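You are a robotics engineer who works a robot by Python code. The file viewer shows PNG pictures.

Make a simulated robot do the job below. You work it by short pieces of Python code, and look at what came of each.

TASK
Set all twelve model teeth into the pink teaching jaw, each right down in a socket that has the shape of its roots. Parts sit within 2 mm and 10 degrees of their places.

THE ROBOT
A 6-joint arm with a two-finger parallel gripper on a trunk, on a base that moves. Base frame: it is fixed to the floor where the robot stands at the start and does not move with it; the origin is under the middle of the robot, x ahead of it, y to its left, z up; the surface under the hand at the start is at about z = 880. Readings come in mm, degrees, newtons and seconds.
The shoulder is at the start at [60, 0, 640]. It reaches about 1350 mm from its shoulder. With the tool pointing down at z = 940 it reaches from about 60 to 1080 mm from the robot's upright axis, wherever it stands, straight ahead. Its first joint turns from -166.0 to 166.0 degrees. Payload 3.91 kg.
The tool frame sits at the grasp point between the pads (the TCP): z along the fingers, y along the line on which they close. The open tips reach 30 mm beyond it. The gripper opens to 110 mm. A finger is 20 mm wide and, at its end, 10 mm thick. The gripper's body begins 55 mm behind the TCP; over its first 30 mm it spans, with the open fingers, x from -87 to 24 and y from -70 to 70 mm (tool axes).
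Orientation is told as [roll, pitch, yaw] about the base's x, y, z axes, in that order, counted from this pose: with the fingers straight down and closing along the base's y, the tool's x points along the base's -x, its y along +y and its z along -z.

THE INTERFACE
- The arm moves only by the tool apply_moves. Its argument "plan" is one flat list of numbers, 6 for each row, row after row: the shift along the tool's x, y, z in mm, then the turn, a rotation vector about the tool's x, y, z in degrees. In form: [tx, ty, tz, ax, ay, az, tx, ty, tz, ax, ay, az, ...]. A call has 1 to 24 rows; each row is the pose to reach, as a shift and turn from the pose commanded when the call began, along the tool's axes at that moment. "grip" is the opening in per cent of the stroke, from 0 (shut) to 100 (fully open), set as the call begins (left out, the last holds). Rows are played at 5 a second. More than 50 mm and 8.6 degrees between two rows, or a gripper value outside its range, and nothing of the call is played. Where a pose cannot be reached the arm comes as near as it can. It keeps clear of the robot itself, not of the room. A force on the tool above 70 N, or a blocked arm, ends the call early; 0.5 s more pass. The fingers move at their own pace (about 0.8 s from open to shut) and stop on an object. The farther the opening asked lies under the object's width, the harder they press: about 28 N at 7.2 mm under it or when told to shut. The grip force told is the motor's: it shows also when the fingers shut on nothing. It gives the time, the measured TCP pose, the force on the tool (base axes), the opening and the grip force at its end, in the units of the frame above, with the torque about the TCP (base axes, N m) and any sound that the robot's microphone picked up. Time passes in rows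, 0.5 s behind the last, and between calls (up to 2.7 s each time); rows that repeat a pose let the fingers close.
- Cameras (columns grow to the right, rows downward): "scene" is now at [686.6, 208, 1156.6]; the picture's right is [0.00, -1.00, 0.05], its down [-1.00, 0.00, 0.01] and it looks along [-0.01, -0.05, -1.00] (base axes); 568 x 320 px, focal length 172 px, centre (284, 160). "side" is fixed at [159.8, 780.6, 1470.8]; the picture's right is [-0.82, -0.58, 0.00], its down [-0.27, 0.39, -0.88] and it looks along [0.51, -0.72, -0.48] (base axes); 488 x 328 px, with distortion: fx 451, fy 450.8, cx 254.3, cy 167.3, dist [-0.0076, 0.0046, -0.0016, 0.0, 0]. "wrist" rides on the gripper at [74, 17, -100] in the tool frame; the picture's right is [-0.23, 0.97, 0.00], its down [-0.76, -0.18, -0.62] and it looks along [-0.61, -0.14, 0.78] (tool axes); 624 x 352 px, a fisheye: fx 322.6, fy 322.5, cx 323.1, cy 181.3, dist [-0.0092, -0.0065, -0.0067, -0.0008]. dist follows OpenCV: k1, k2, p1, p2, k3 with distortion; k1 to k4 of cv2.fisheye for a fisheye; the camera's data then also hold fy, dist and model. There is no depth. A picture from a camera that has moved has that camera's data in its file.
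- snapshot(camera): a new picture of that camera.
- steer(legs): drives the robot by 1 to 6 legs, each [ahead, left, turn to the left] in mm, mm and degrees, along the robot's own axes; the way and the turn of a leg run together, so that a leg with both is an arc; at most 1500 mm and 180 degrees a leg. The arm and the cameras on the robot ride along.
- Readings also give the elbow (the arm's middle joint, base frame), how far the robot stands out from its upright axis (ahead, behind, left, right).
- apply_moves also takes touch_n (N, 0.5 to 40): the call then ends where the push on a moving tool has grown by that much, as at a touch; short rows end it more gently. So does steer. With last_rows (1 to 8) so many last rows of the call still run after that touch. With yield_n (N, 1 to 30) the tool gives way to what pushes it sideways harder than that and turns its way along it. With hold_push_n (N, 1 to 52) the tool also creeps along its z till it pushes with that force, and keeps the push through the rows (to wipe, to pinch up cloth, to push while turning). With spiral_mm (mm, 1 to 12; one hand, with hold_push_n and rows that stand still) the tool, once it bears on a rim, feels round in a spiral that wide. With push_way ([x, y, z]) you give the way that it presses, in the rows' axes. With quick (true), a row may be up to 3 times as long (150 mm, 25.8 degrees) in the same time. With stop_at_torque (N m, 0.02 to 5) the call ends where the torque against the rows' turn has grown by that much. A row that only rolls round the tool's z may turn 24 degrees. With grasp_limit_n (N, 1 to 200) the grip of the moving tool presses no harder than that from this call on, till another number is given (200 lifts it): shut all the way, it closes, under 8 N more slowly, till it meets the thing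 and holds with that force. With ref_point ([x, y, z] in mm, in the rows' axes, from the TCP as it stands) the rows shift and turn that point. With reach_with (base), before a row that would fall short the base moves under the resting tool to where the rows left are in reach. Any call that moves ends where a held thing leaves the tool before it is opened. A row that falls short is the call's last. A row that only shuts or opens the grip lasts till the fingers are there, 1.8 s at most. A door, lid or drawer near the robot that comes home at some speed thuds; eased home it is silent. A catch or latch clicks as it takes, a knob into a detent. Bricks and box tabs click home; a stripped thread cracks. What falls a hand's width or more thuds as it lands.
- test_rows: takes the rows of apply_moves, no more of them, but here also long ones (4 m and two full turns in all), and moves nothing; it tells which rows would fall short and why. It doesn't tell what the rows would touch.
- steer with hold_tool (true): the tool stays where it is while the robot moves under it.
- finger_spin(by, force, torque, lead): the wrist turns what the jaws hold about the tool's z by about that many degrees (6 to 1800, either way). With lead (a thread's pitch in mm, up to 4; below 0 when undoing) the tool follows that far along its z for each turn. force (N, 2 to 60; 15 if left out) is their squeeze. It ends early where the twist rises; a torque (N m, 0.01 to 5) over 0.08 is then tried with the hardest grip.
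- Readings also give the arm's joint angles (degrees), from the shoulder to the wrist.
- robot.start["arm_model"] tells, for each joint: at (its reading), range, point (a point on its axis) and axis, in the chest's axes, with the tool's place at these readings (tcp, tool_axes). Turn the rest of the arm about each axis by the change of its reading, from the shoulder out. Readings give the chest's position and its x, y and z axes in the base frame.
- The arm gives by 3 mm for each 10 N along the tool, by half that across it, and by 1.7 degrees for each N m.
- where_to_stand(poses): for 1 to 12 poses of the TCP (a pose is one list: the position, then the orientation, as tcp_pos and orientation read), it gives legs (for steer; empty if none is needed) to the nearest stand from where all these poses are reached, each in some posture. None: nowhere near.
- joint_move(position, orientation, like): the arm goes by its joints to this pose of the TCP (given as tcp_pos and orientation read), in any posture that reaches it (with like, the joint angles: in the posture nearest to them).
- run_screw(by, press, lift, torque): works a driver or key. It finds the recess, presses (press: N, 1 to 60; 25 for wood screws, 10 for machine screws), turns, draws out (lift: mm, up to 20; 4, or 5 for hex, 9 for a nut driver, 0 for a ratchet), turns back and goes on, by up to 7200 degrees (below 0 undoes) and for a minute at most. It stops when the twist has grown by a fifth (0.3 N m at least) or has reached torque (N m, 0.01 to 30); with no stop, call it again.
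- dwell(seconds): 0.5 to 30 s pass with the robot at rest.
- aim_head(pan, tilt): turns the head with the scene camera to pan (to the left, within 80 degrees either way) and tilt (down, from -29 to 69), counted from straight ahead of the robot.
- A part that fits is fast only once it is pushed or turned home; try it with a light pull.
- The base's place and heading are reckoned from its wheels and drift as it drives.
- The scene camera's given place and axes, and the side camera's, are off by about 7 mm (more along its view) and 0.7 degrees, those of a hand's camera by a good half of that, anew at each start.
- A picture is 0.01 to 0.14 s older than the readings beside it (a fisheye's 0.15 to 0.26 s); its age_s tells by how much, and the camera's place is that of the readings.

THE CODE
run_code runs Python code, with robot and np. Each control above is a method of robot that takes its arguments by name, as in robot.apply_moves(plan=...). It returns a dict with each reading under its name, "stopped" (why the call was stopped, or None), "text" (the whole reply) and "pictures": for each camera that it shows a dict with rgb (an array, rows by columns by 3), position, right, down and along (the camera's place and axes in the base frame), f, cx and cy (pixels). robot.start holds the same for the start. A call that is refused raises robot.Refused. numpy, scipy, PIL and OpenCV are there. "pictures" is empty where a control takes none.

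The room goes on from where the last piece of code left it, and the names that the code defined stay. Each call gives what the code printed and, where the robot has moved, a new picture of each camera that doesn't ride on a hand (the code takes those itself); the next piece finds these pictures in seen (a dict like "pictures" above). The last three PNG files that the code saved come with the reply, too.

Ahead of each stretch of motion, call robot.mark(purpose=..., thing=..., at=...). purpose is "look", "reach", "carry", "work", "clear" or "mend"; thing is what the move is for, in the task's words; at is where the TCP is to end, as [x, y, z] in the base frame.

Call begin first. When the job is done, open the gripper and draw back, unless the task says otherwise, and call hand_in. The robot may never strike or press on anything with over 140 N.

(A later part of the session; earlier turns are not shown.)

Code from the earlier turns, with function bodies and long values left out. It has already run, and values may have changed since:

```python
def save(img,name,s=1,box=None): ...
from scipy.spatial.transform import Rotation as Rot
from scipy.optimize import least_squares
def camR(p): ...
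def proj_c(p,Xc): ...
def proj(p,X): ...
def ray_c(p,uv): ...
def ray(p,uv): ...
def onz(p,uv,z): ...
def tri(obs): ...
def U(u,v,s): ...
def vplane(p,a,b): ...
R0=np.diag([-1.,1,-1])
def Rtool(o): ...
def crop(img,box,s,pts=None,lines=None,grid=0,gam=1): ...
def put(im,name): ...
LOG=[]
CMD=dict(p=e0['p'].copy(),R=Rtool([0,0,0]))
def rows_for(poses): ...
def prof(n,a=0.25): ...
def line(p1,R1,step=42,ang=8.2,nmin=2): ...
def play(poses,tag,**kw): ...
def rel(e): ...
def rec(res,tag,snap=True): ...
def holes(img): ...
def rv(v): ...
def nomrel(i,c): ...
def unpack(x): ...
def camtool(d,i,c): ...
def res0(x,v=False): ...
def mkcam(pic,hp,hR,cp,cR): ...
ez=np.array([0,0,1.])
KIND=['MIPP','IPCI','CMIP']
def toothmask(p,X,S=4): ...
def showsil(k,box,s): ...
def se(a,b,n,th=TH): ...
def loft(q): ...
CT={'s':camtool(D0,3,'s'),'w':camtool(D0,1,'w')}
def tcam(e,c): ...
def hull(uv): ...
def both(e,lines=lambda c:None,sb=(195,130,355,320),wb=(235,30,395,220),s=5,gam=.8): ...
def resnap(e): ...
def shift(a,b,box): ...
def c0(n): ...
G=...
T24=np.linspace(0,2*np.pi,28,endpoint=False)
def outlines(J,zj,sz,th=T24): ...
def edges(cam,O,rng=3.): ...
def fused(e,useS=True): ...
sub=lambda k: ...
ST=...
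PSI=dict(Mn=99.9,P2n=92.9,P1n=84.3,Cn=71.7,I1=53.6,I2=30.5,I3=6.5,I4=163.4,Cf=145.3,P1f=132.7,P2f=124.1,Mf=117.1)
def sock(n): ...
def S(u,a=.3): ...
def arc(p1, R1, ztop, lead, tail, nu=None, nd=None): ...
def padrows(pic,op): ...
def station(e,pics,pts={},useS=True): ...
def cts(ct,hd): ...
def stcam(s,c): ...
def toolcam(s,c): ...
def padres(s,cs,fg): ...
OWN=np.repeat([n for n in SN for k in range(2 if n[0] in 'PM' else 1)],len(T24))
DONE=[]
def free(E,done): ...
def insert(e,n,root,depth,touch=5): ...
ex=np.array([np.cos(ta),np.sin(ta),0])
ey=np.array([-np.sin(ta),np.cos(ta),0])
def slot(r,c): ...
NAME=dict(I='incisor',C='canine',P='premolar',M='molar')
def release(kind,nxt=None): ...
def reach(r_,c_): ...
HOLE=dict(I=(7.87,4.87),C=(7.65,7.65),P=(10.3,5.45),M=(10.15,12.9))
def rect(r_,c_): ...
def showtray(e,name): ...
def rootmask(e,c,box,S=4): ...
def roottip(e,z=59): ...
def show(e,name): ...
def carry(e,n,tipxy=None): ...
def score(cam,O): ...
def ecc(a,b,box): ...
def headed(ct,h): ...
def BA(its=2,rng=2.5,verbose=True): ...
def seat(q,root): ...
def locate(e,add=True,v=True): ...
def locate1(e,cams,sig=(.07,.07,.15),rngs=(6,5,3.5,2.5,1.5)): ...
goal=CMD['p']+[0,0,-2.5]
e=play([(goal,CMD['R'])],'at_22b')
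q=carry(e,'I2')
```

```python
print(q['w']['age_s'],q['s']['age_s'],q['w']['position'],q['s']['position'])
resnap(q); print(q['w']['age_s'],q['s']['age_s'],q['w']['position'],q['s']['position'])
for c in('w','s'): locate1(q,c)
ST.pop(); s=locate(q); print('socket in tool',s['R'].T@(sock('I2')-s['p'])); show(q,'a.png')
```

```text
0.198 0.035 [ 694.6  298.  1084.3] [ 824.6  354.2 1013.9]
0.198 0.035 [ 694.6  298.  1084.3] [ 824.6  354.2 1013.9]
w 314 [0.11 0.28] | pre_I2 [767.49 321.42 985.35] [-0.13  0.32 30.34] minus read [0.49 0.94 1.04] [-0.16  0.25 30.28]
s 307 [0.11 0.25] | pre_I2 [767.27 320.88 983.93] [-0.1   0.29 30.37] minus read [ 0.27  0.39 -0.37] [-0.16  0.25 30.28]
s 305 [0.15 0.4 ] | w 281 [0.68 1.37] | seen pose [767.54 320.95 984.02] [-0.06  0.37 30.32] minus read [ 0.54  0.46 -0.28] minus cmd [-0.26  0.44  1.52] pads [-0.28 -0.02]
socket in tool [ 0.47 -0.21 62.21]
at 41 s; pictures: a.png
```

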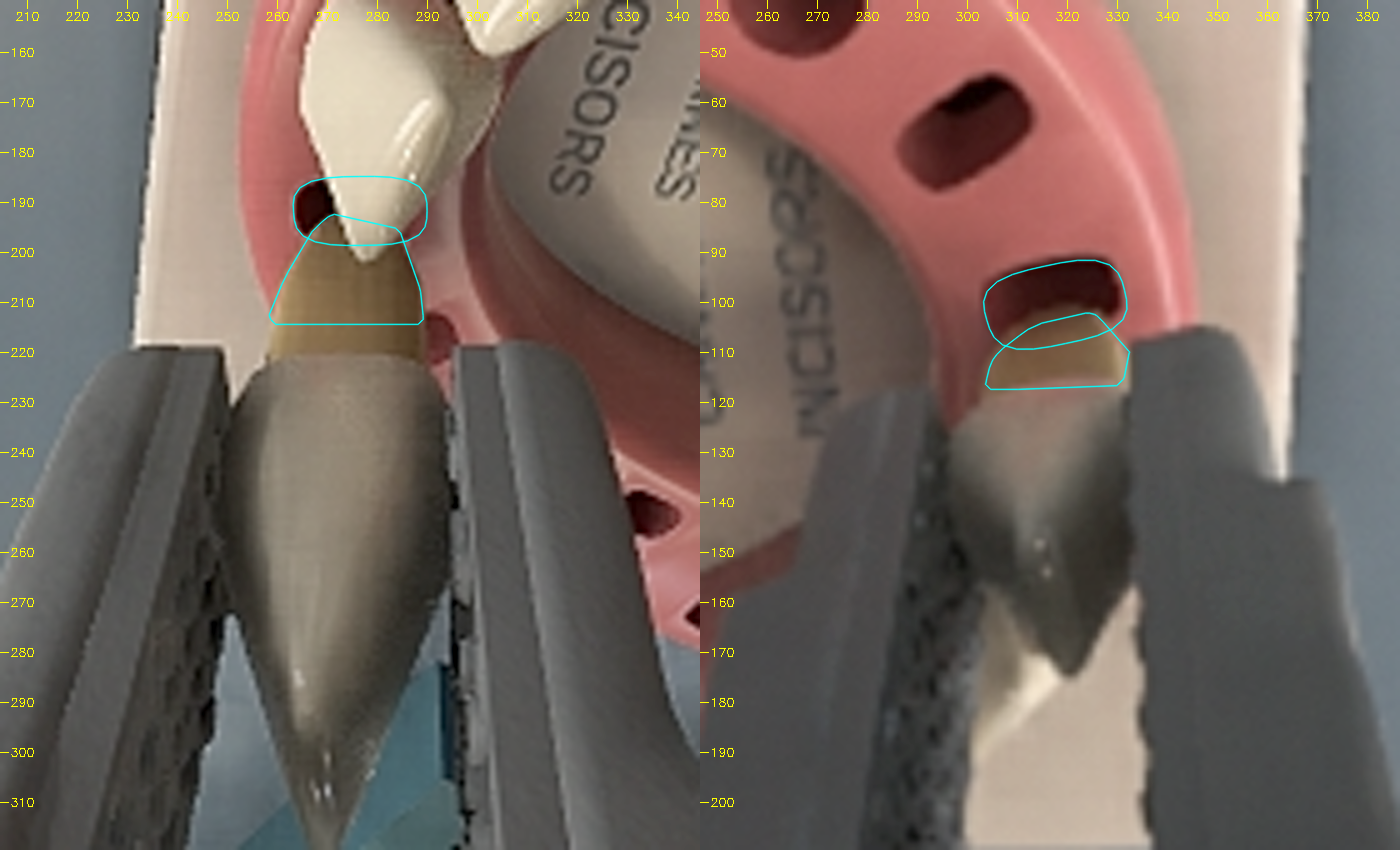

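```python
OFFJ=np.array([-.9,-.5,1.7]); OFFT=np.array([-1.0,-1.4,1.8])
def locate(e,add=True,v=True):
    s=station(e,dict(s=e['s'],w=e['w'])); O=outlines(G['J'],G['zj'],G['sz']); Of=O.reshape(-1,3); s['done']=list(DONE)
    h=(s['R'].T@np.r_[G['dW'],0])[:2]; s['hd']=dict(s=h,a=h); cc=cts(CT,s['hd']); s['dw']=np.zeros(3)
    for rng in(6,5,3.5,2.5,1.5):
        E={c:free(edges(stcam(s,c),O,rng),DONE) for c in 'sw'}
        def f(x,v=False):
            p=s['p']+x[:3]; R=s['R']@rv(x[3:6]); dw=s['dw']+x[6:]
            r=[(p-s['p0'])/.8,Rot.from_matrix(s['R0'].T@R).as_rotvec(degrees=True)/[.07,.07,.2],dw/.7]
            for c,(idx,q,n) in E.items():
                if len(idx)<12: continue
                d=((proj_c(e[c],((Of[idx]-p-dw*(c=='w'))@R-cc[c][0])@cc[c][1])-q)*n).sum(1)+G['eb'][int(c=='w')]
                r.append(np.sign(d)*np.sqrt(np.log1p((d/.4)**2)) if rng<3 else d/(1+d*d)**.25/.8)
                if v: print(c,len(idx),np.percentile(np.abs(d),[50,90]),end=' | ')
            return np.concatenate(r)
        so=least_squares(f,np.zeros(9))
        if rng==1.5 and v: f(so.x,True)
        s['p']=s['p']+so.x[:3]; s['R']=s['R']@rv(so.x[3:6]); s['dw']=s['dw']+so.x[6:]
    if v: print('seen pose',s['p'],Rot.from_matrix(s['R']@R0).as_euler('xyz',degrees=True),'minus read',s['p']-s['p0'],'minus cmd',s['p']-e['cmd'][0],'wrist later/earlier',s['dw'])
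    e['st']=s; return s
def stcam(s,c): return mkcam(s['pics'][c],s['p']+s.get('dw',0)*(c=='w'),s['R'],*cts(CT,s['hd'])[c])
def insert(e,n,root,depth,touch=6):
    s=e['st']; p0=CMD['p'].copy(); est=.5*s['p']+.5*(p0+OFFJ); d=sock(n)-(est+s['R']@np.array(root)); d[2]=0
    dz=est[2]-(G['zj']+depth); off=s['p0']-p0
    zs=np.r_[1,3.5,np.linspace(7.5,dz-5,5),dz-2.2,dz-.7,dz]
    ps=[(p0+d*min(1,(k+1)/1.6)-ez*z,CMD['R']) for k,z in enumerate(zs)]
    print('correction',d,'down',dz)
    q=play(ps,'in_'+n,touch_n=touch)
    print([l for l in q['res']['text'].split('\n') if l.split(':')[0] not in('clock','tcp_pos','orientation','contact_force','torque','opening','grip_force','joint angles','elbow','robot x, y, heading','stands out','chest position','chest axes','head pan, tilt') and not l.startswith('joints allow')])
    if q['res']['stopped']: print('STOPPED; commanded pose to be re-estimated',fused(q)[0]-off)
    return q
locate(q); k=seat(q,[.1,0])
```

```text
s 306 [0.1  0.25] | w 314 [0.11 0.28] | seen pose [767.3  320.9  983.93] [-0.1   0.31 30.35] minus read [ 0.3   0.41 -0.38] minus cmd [-0.5   0.38  1.43] wrist later/earlier [0.18 0.48 1.45]
correction [0.07 0.06 0.  ] down 31.163108296891664
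20 in_I2 t 43.1 stop None cmd [767.88 320.57 951.34] tcp [767.5 319.6 954. ] [-0.2  0.2 30.2] F [-1.  -1.1  4.6] T [-0.03, 0.01, -0.01] open 16.5 gf 28.0
[]
s 128 [0.13 0.31] | w 307 [0.12 0.29] | seen pose [766.65 319.73 954.29] [-0.16  0.21 30.33] minus read [-0.31  0.01  0.21] minus cmd [-1.22 -0.84  2.95] wrist later/earlier [ 0.06 -0.08 -0.34]
socket in tool [-0.63  0.43 32.47] crown base expected 32.88097414738584
at 43 s; pictures: scene, side, b.png
```

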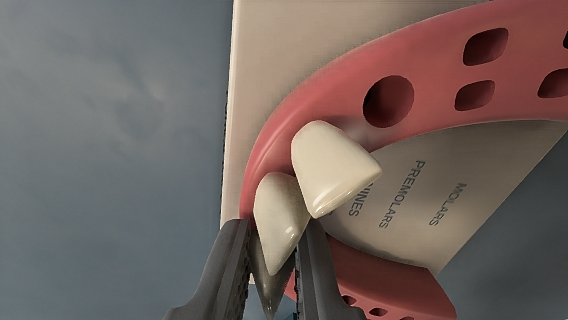

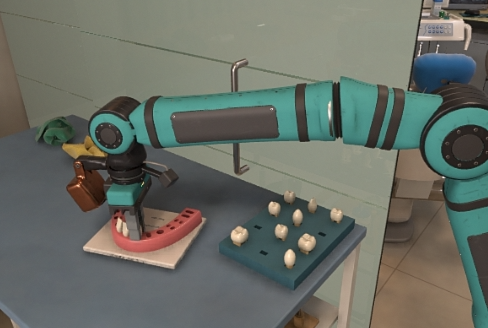

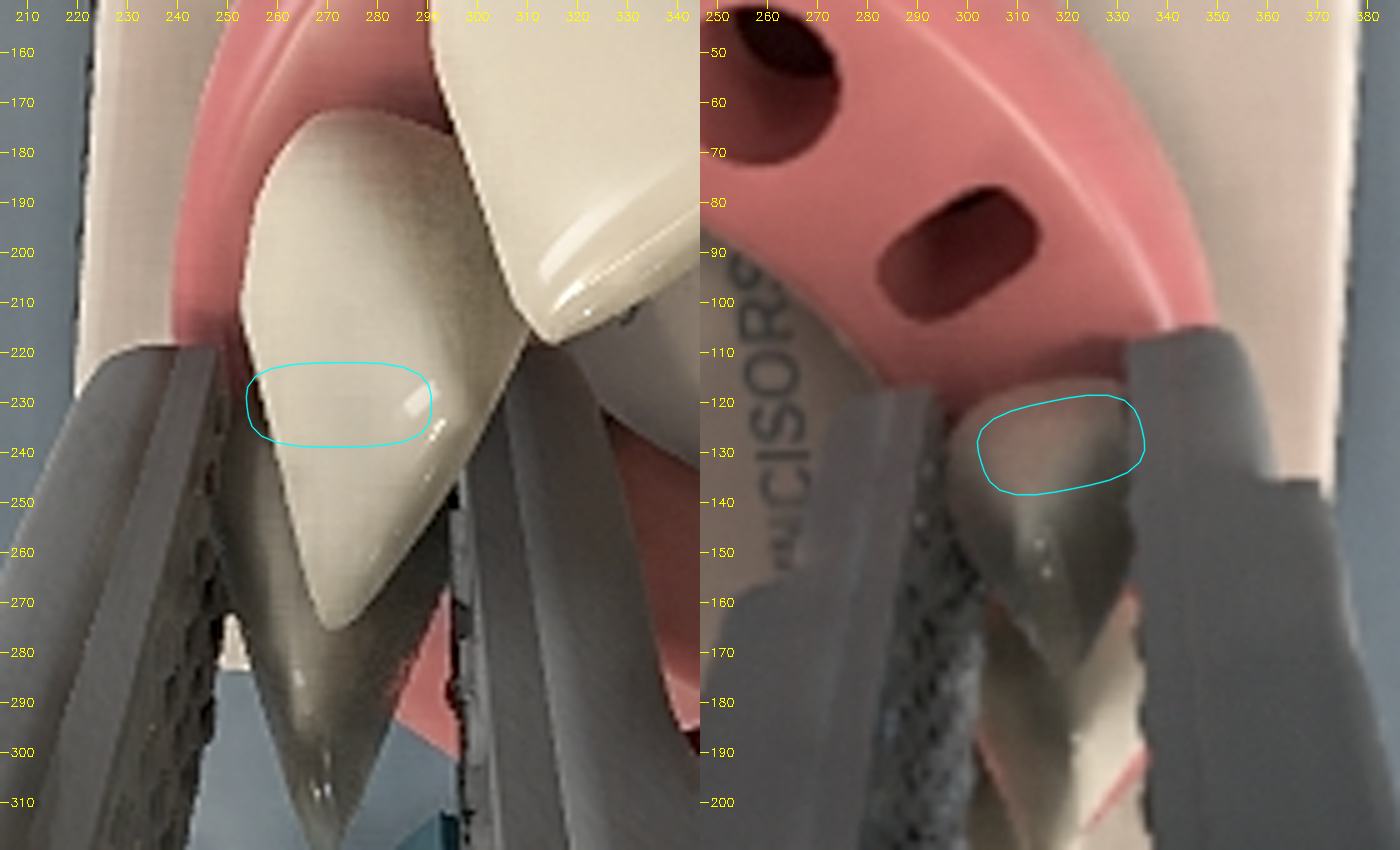

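```python
DONE.append('I2'); o=release('I'); assert o['open']>28
print(fused(o)[0]-CMD['p']); put(both(o),'b.png')
e=reach(1,3); showtray(e,'a.png')
```

```text
21 open t 44.7 stop None cmd [767.88 320.57 951.34] tcp [768.  320.8 954.8] [-0.2  0.3 30.2] F [-0.2  1.4  0.2] T [0.02, 0.04, 0.01] open 32.4 gf 0.1
[-0.54  0.34  3.1 ]
22 at_13 t 48.9 stop None cmd [537.24  24.94 941.4 ] tcp [536.3  24.3 941.8] [-0.1 -0.1 87.3] F [ 0.4 -0.4 -0.2] T [-0.01, -0.01, 0.01] open 32.4 gf 0.1
slot in tool [ 0.59 -0.47 38.74] pose minus cmd [-1.5  -0.83  1.24] read minus cmd [-1.5  -0.83  1.24]
at 49 s; pictures: scene, side, b.png, a.png
```

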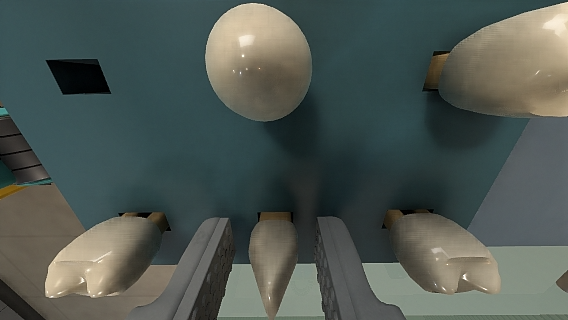

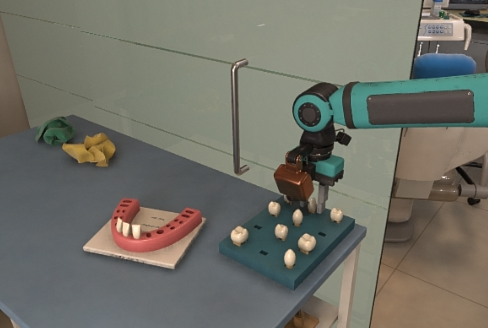

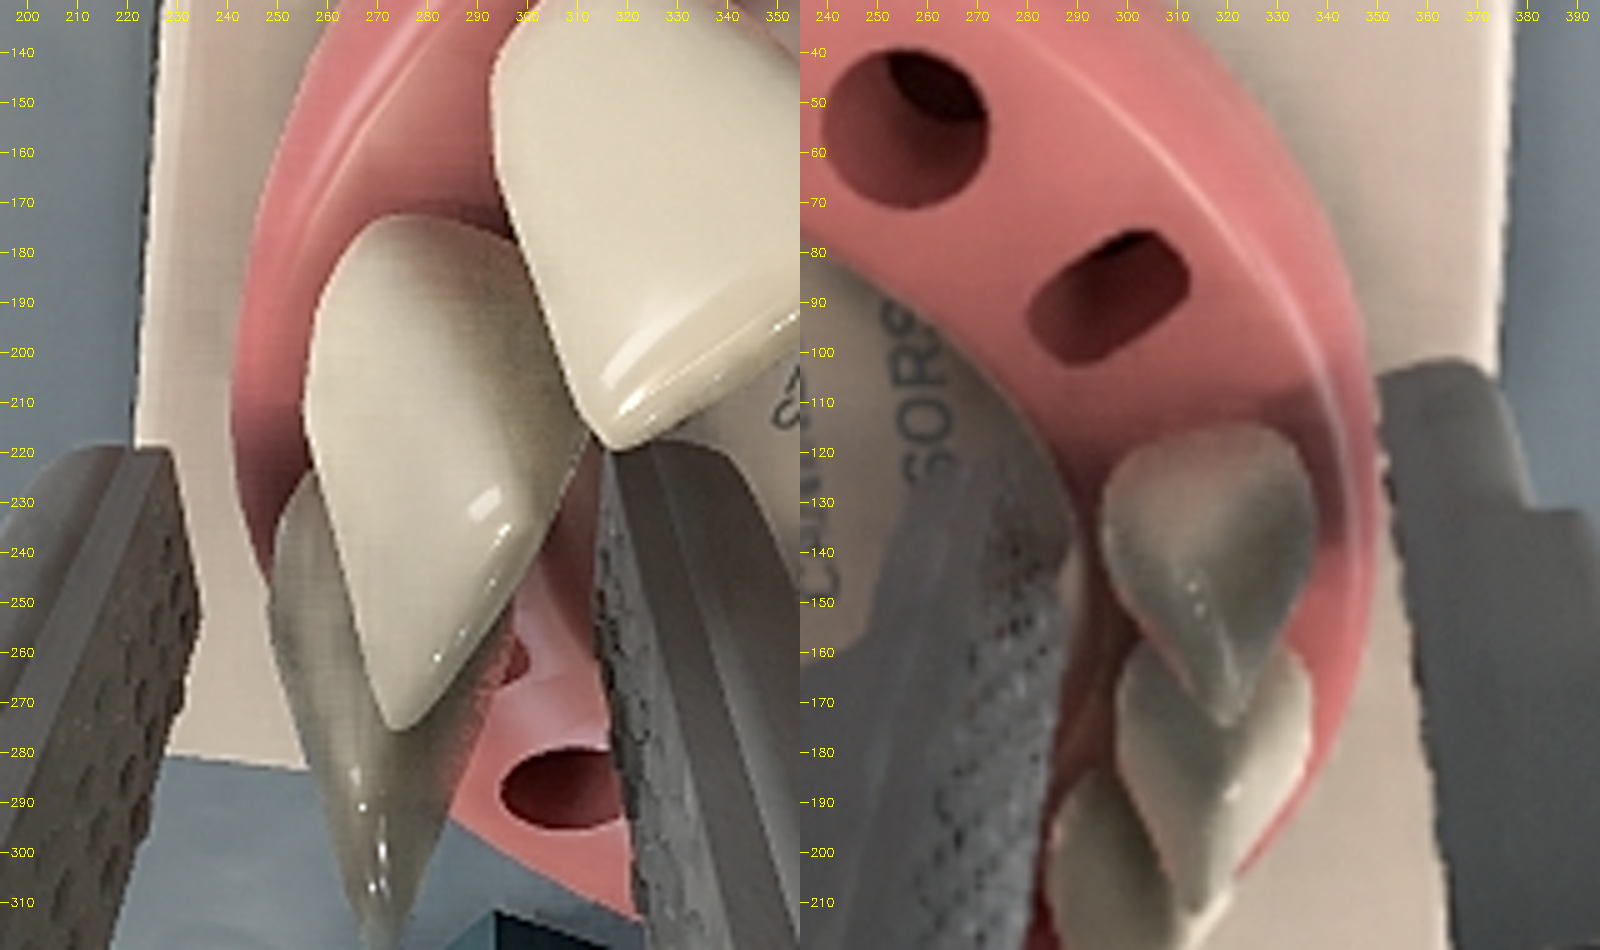

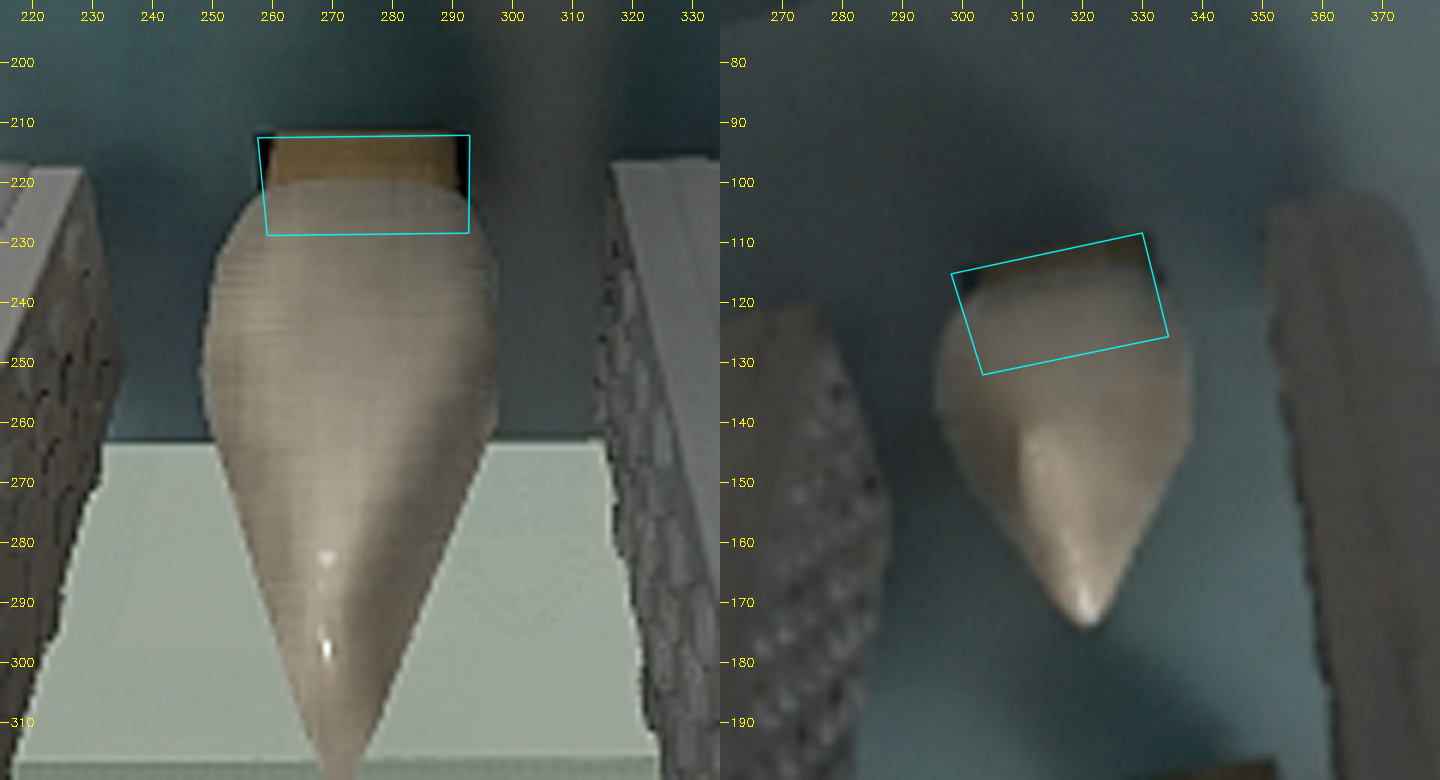

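```python
q=carry(e,'I1',[.4,-.2])
```

```text
23 grip t 49.5 stop None cmd [537.24  24.94 941.4 ] tcp [536.8  25.5 942.8] [-0.1 -0.1 87.3] F [ 0.8 -0.6 -0.4] T [-0.04, -0.02, 0.02] open 16.3 gf 28.4
24 pre_I1 t 53.2 stop None cmd [751.9  306.82 983.86] tcp [752.6 306.5 985.6] [ 0.1  0.1 53.6] F [1.1 0.  0.8] T [0.02, -0.03, -0.01] open 16.3 gf 27.9
s 217 [0.11 0.29] | w 292 [0.11 0.28] | seen pose [751.78 305.62 984.91] [ 0.21  0.18 53.51] minus read [-0.25 -0.34 -0.5 ] minus cmd [-0.11 -1.2   1.05] wrist later/earlier [ 0.33  0.17 -0.53]
root tip edges {'s': array([-21.26, -10.91]), 'w': array([ 1.59, -0.92])}
tip [-9.84 -5.91 58.74] socket in tool [ 0.11  0.62 63.1 ]
at 53 s; pictures: scene, side, a.png
```

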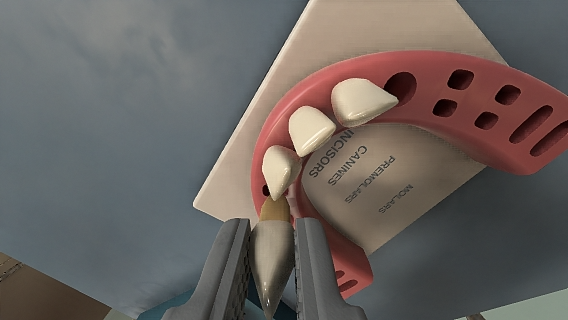

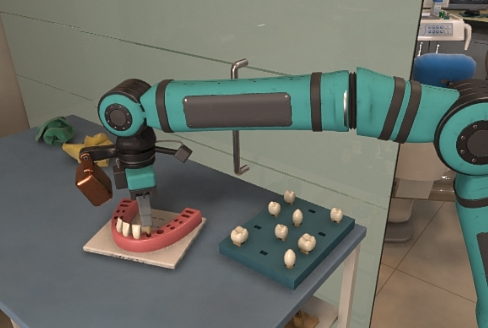

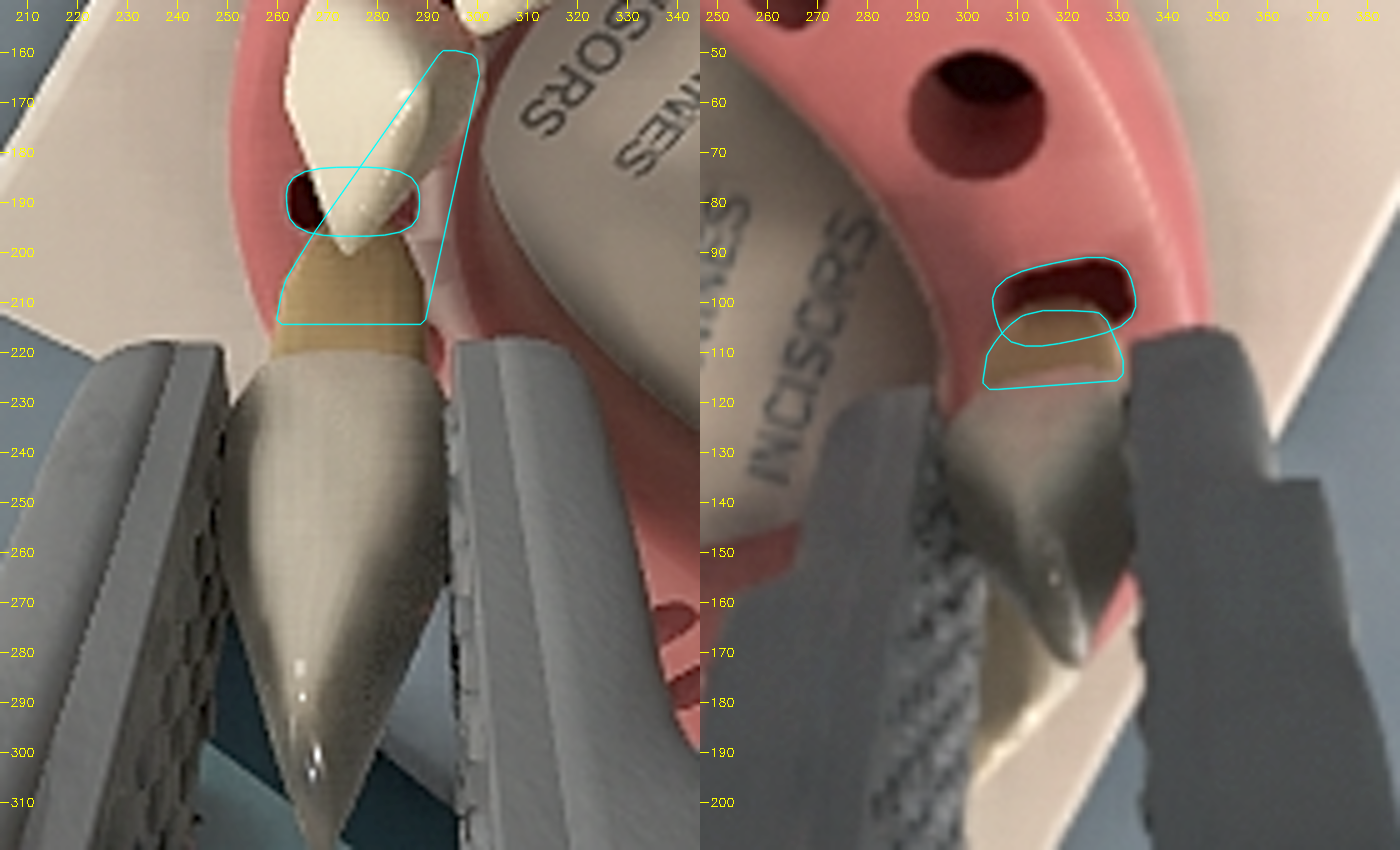

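```python
q['base']=33.1; k=seat(q,[.5,-.2])
```

```text
correction [-0.12  0.45  0.  ] down 32.118140897181775
25 in_I1 t 55.4 stop None cmd [751.78 307.27 951.74] tcp [751.5 306.7 953.2] [ 0.1  0.  53.6] F [0.2 0.2 5. ] T [0.01, 0.04, -0.03] open 16.3 gf 28.3
[]
s 65 [0.15 0.61] | w 296 [0.11 0.29] | seen pose [750.88 306.61 954.84] [ 0.17  0.11 53.51] minus read [-0.13  0.06  0.45] minus cmd [-0.9  -0.66  3.09] wrist later/earlier [ 0.11  0.09 -0.34]
socket in tool [ 0.5  -0.56 33.02] crown base expected 33.1
at 55 s; pictures: scene, side, b.png
```

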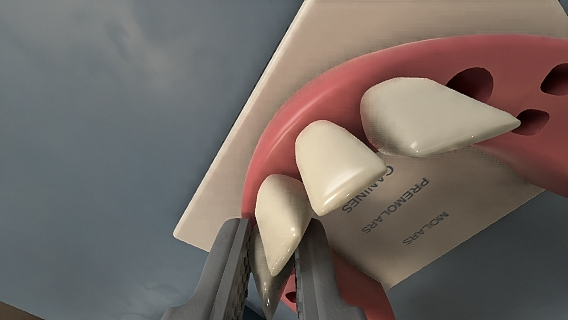

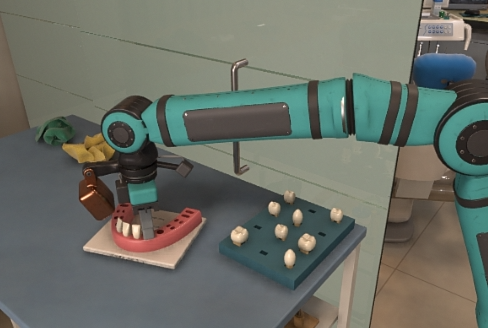

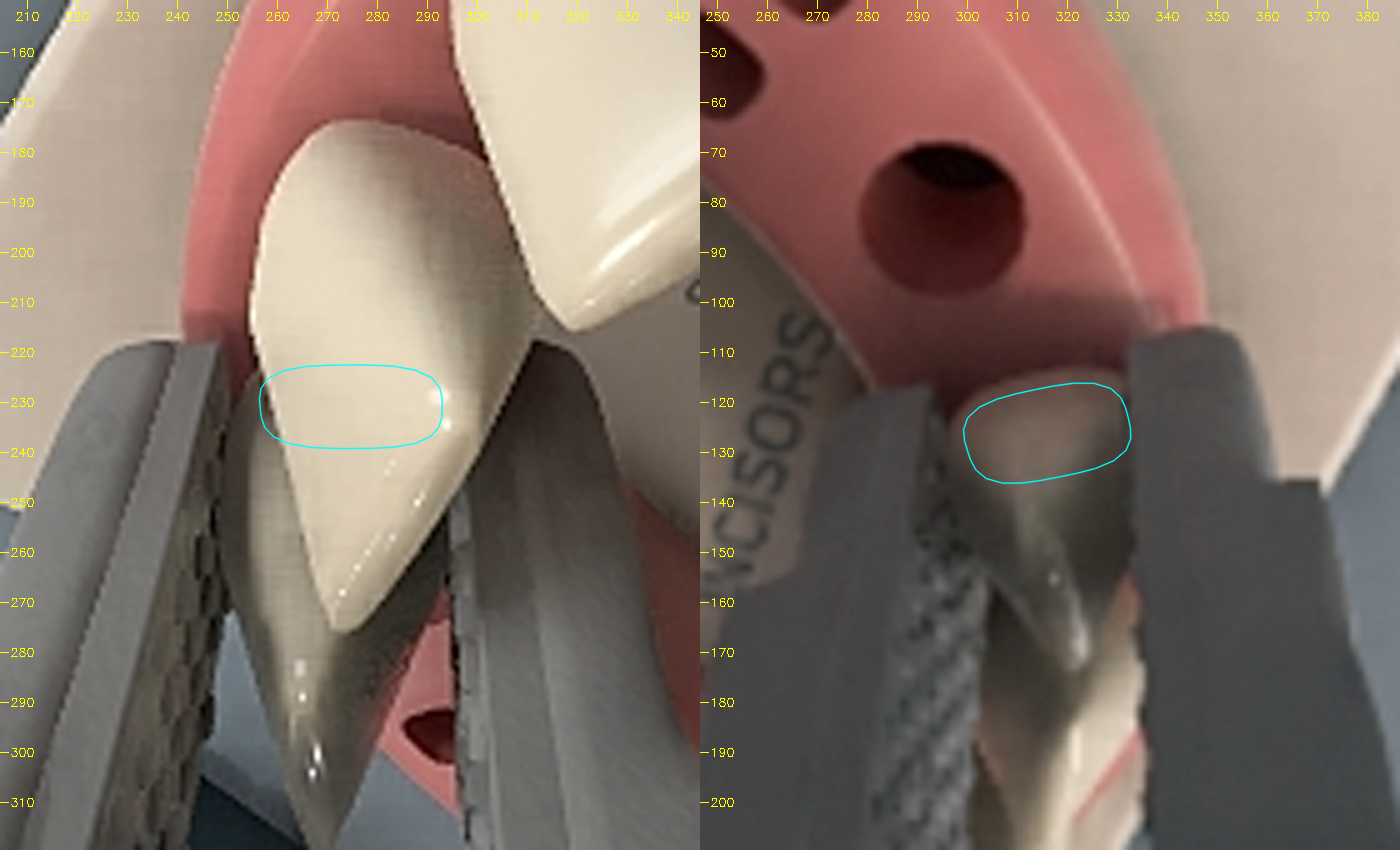

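```python
def ring(r_,c_,h):
    kind=KIND[r_][c_]; a,b=HOLE[kind]; q=se(a+.5,b+.5,2 if kind=='C' else 3); q=np.r_[q,q[:1]]
    return slot(r_,c_)+q[:,:1]*ex+q[:,1:]*ey+ez*h
tiles=[]
for i,rc in((11,(2,0)),(17,(1,2)),(11,(0,0)),(17,(1,1)),(22,(2,3)),(11,(1,0))):
    s=LOG[i]['st']; s['hd']={c:(s['R'].T@np.r_[G['dW'],0])[:2] for c in 'sa'}; c=stcam(s,'s'); u,v=proj(c,slot(*rc)+ez*6)[0].astype(int)
    tiles.append(crop(c['rgb'],(u-45,v-40,u+45,v+40),6,lines=[proj(c,rect(*rc)),proj(c,ring(*rc,6.4))],gam=.7))
put(np.vstack([np.hstack(tiles[:3]),np.hstack(tiles[3:])]),'a.png')
```

```text
at 55 s; pictures: a.png
```

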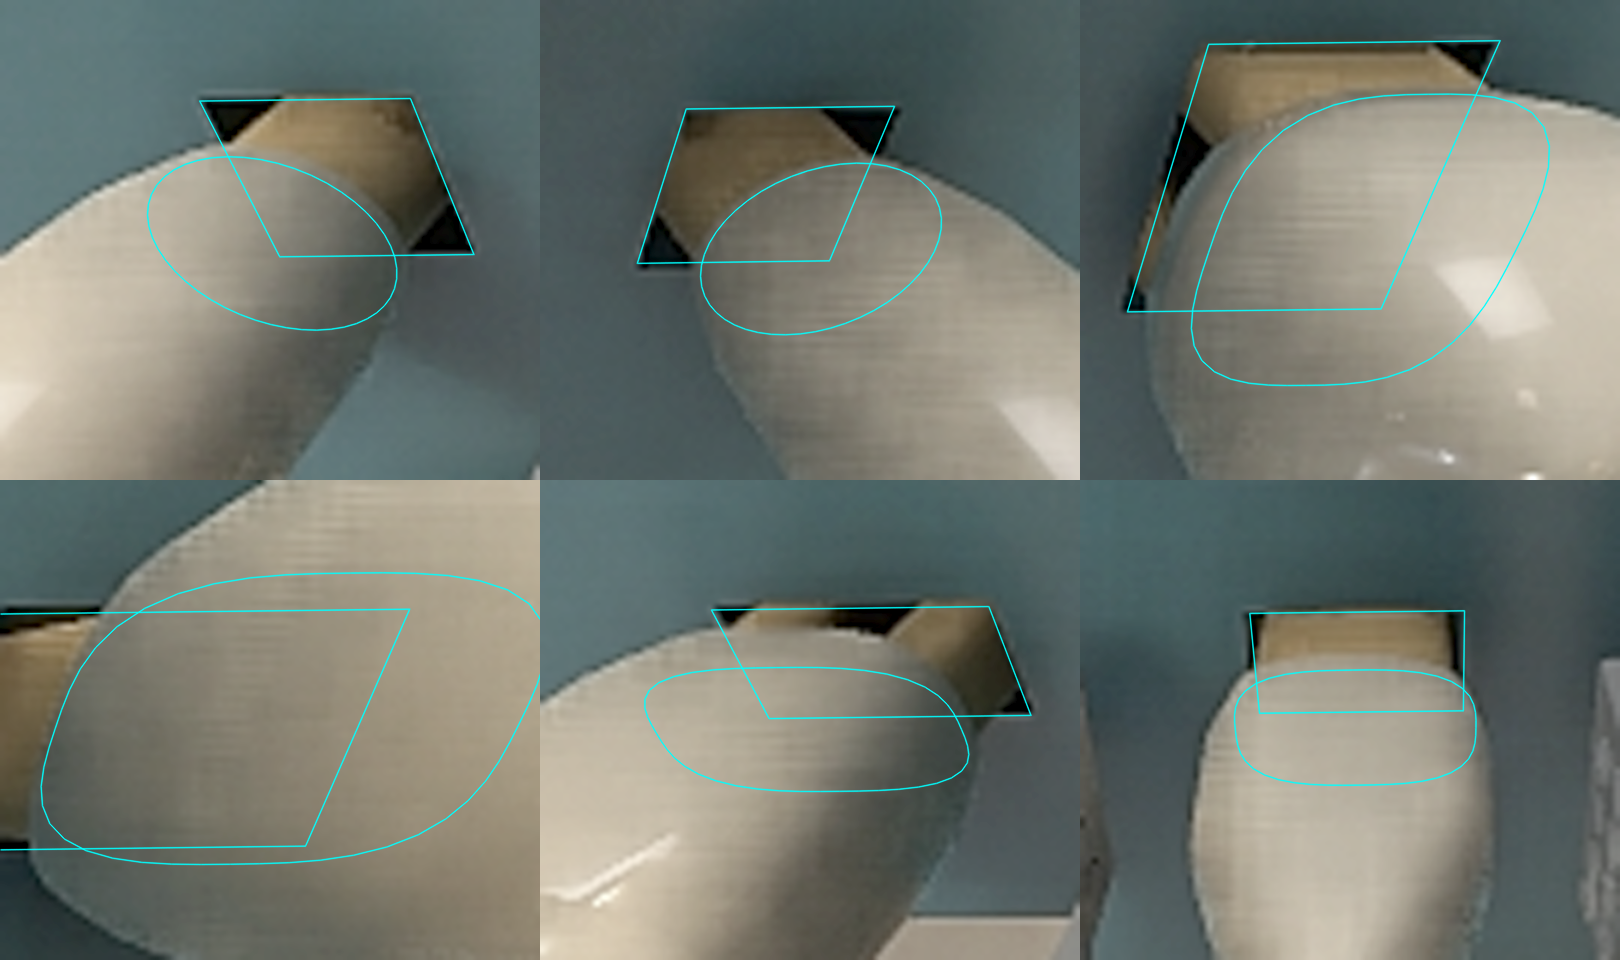

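```python
DONE.append('I1'); o=release('I'); assert o['open']>28
put(both(o),'b.png'); OFFT=np.array([-1.0,-1.2,1.7])
e=reach(2,0); showtray(e,'a.png')
```

```text
26 open t 56.9 stop None cmd [751.78 307.27 951.74] tcp [752.5 307.3 954.8] [ 0.1  0.2 53.6] F [0.2 0.9 0.2] T [-0.01, 0.0, 0.01] open 32.6 gf 0.2
27 at_20 t 60.2 stop None cmd [485.47 207.27 941.5 ] tcp [484.2 206.4 942.9] [-0.2  0.2 87.5] F [-0.6  0.7 -0.1] T [-0.01, 0.0, 0.01] open 32.6 gf 0.1
slot in tool [-0.27 -0.77 40.22] pose minus cmd [-1.95 -1.33  2.62] read minus cmd [-1.93 -1.21  1.61]
at 60 s; pictures: scene, side, b.png, a.png
```

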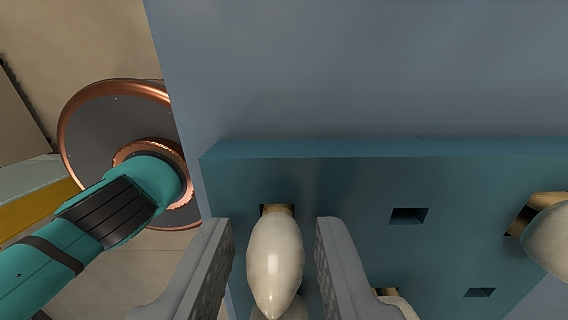

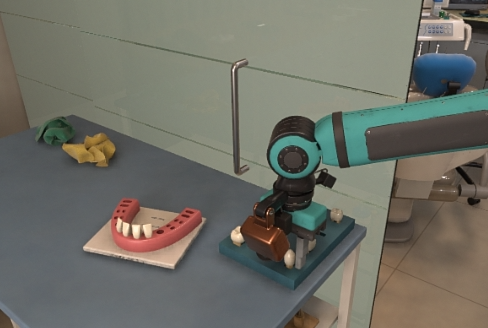

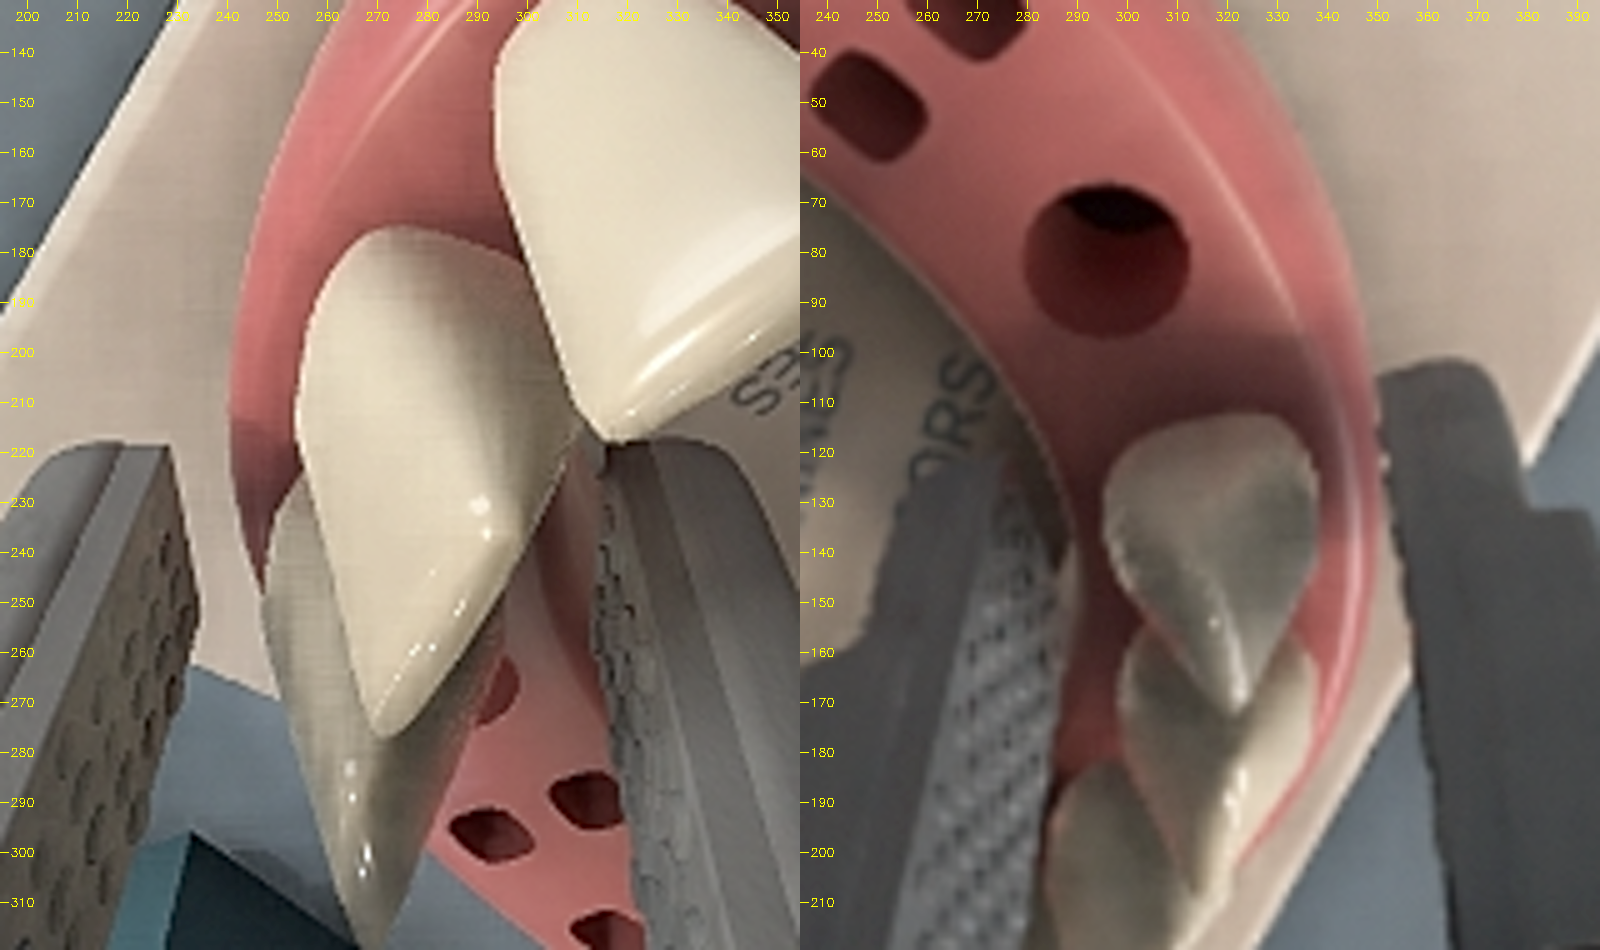

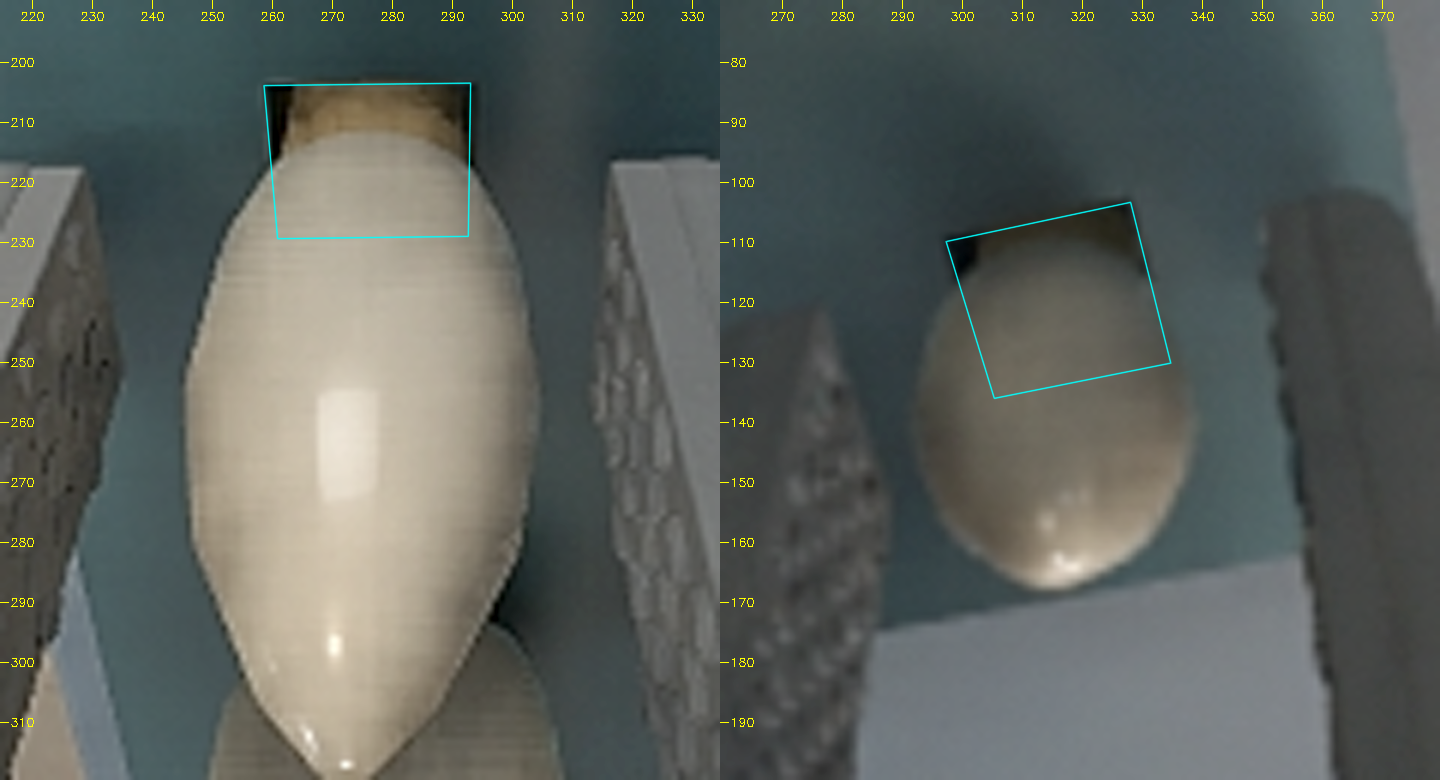

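```python
def show(e,name):
    s=e['st']; O=outlines(G['J'],G['zj'],G['sz']); own=OWN[::len(T24)]
    put(both(e,lambda c:[proj(stcam(s,c),np.r_[o,o[:1]]) for o,n in zip(O,own) if n==e.get('sock')],sb=(205,150,345,320),wb=(247,40,387,210)),name)
def carry(e,n,tipxy=None):
    kind=KIND[e['slot'][0]][e['slot'][1]]; assert kind==n[0]
    s=e['st']; t=s['R'].T@(slot(*e['slot'])-s['p'])
    g=play([(CMD['p'],CMD['R'])],'grip',grip=0)
    assert 13<g['open']<34 and g['res']['grip_force']>15
    t=t-s['R'].T@(fused(g)[0]-s['p0']); print('slot in tool at grip',t)
    tip=np.r_[[t[0],t[1]*.5] if tipxy is None else tipxy,t[2]+20]; R1=Rtool([0,0,PSI[n]])
    ps=arc(sock(n)+ez*5.5-R1@tip-OFFJ,R1,1021,2,3,nu=5,nd=4)
    tx=robot.test_rows(plan=rows_for(ps))['text']; assert 'every row is in reach' in tx,tx
    robot.mark(purpose='carry',thing='model tooth (%s)'%NAME[kind],at=list(sock(n)+ez*33))
    q=play(ps,'pre_'+n); q['sock']=n; q['base']=t[2]-6.4; q['tip']=tip
    s=locate(q); print('tip',q['tip'],'socket in tool',s['R'].T@(sock(n)-s['p'])); show(q,'a.png'); return q
q=carry(e,'Cn')
```

```text
28 grip t 60.8 stop None cmd [485.47 207.27 941.5 ] tcp [484.1 206.8 942.9] [-0.1  0.2 87.5] F [-0.1  0.1  0.2] T [0.03, 0.02, -0.04] open 19.3 gf 28.6
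slot in tool at grip [ 0.11 -0.9  40.25]
29 pre_Cn t 64.2 stop None cmd [740.67 285.73 985.87] tcp [740.7 285.6 987.4] [ 0.2  0.3 71.9] F [-0.8  0.2 -0.2] T [0.0, -0.01, -0.01] open 19.3 gf 28.5
s 186 [0.1  0.25] | w 323 [0.09 0.24] | seen pose [740.46 284.99 988.11] [ 0.2   0.33 71.88] minus read [-0.16  0.01 -0.09] minus cmd [-0.2  -0.74  2.24] wrist later/earlier [ 0.12  0.27 -0.25]
tip [ 0.11 -0.45 60.25] socket in tool [-0.28  0.06 66.3 ]
at 64 s; pictures: scene, side, a.png
```

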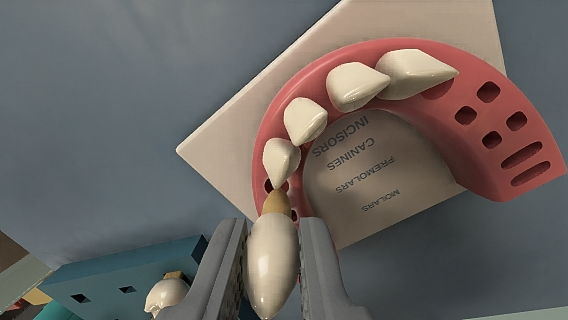

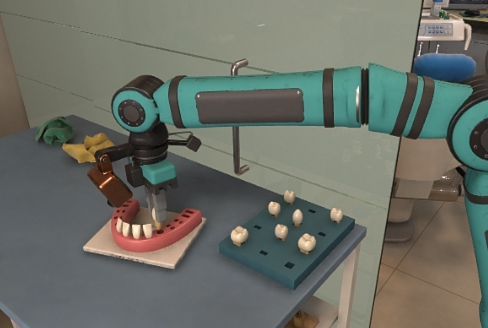

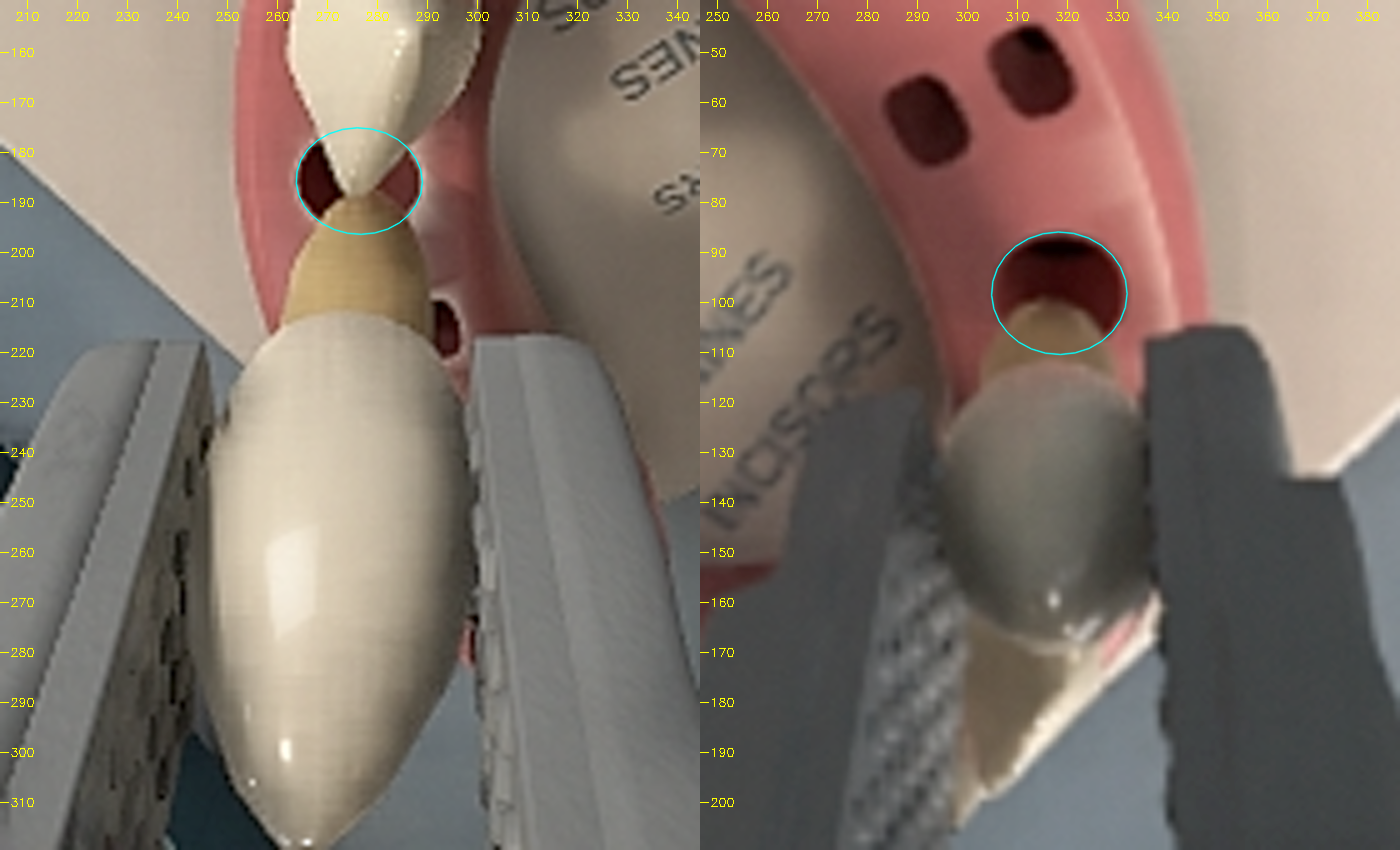

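```python
s=q['st']; print(tri([(toolcam(s,'s'),(277.5,187.2)),(toolcam(s,'w'),(316.5,99.2))]))
k=seat(q,[-.1,-.35])
```

```text
(array([-0.01, -0.81, 65.41]), [array([0.3, 0. ]), array([ 0.3, -0. ])])
correction [-0.09  0.09  0.  ] down 33.972138273549604
30 in_Cn t 66.5 stop None cmd [740.58 285.82 951.9 ] tcp [739.8 285.7 955.8] [ 0.1  0.2 71.8] F [1.4 0.1 3.1] T [0.03, -0.04, 0.0] open 19.3 gf 27.7
[]
s 24 [0.09 0.16] | w 309 [0.11 0.26] | seen pose [739.24 284.66 955.39] [ 0.16  0.31 71.89] minus read [ 0.28 -0.62 -0.26] minus cmd [-1.34 -1.16  3.49] wrist later/earlier [ 0.75  0.51 -0.61]
socket in tool [-0.78 -0.87 33.57] crown base expected 33.851893130281205
at 66 s; pictures: scene, side, b.png
```

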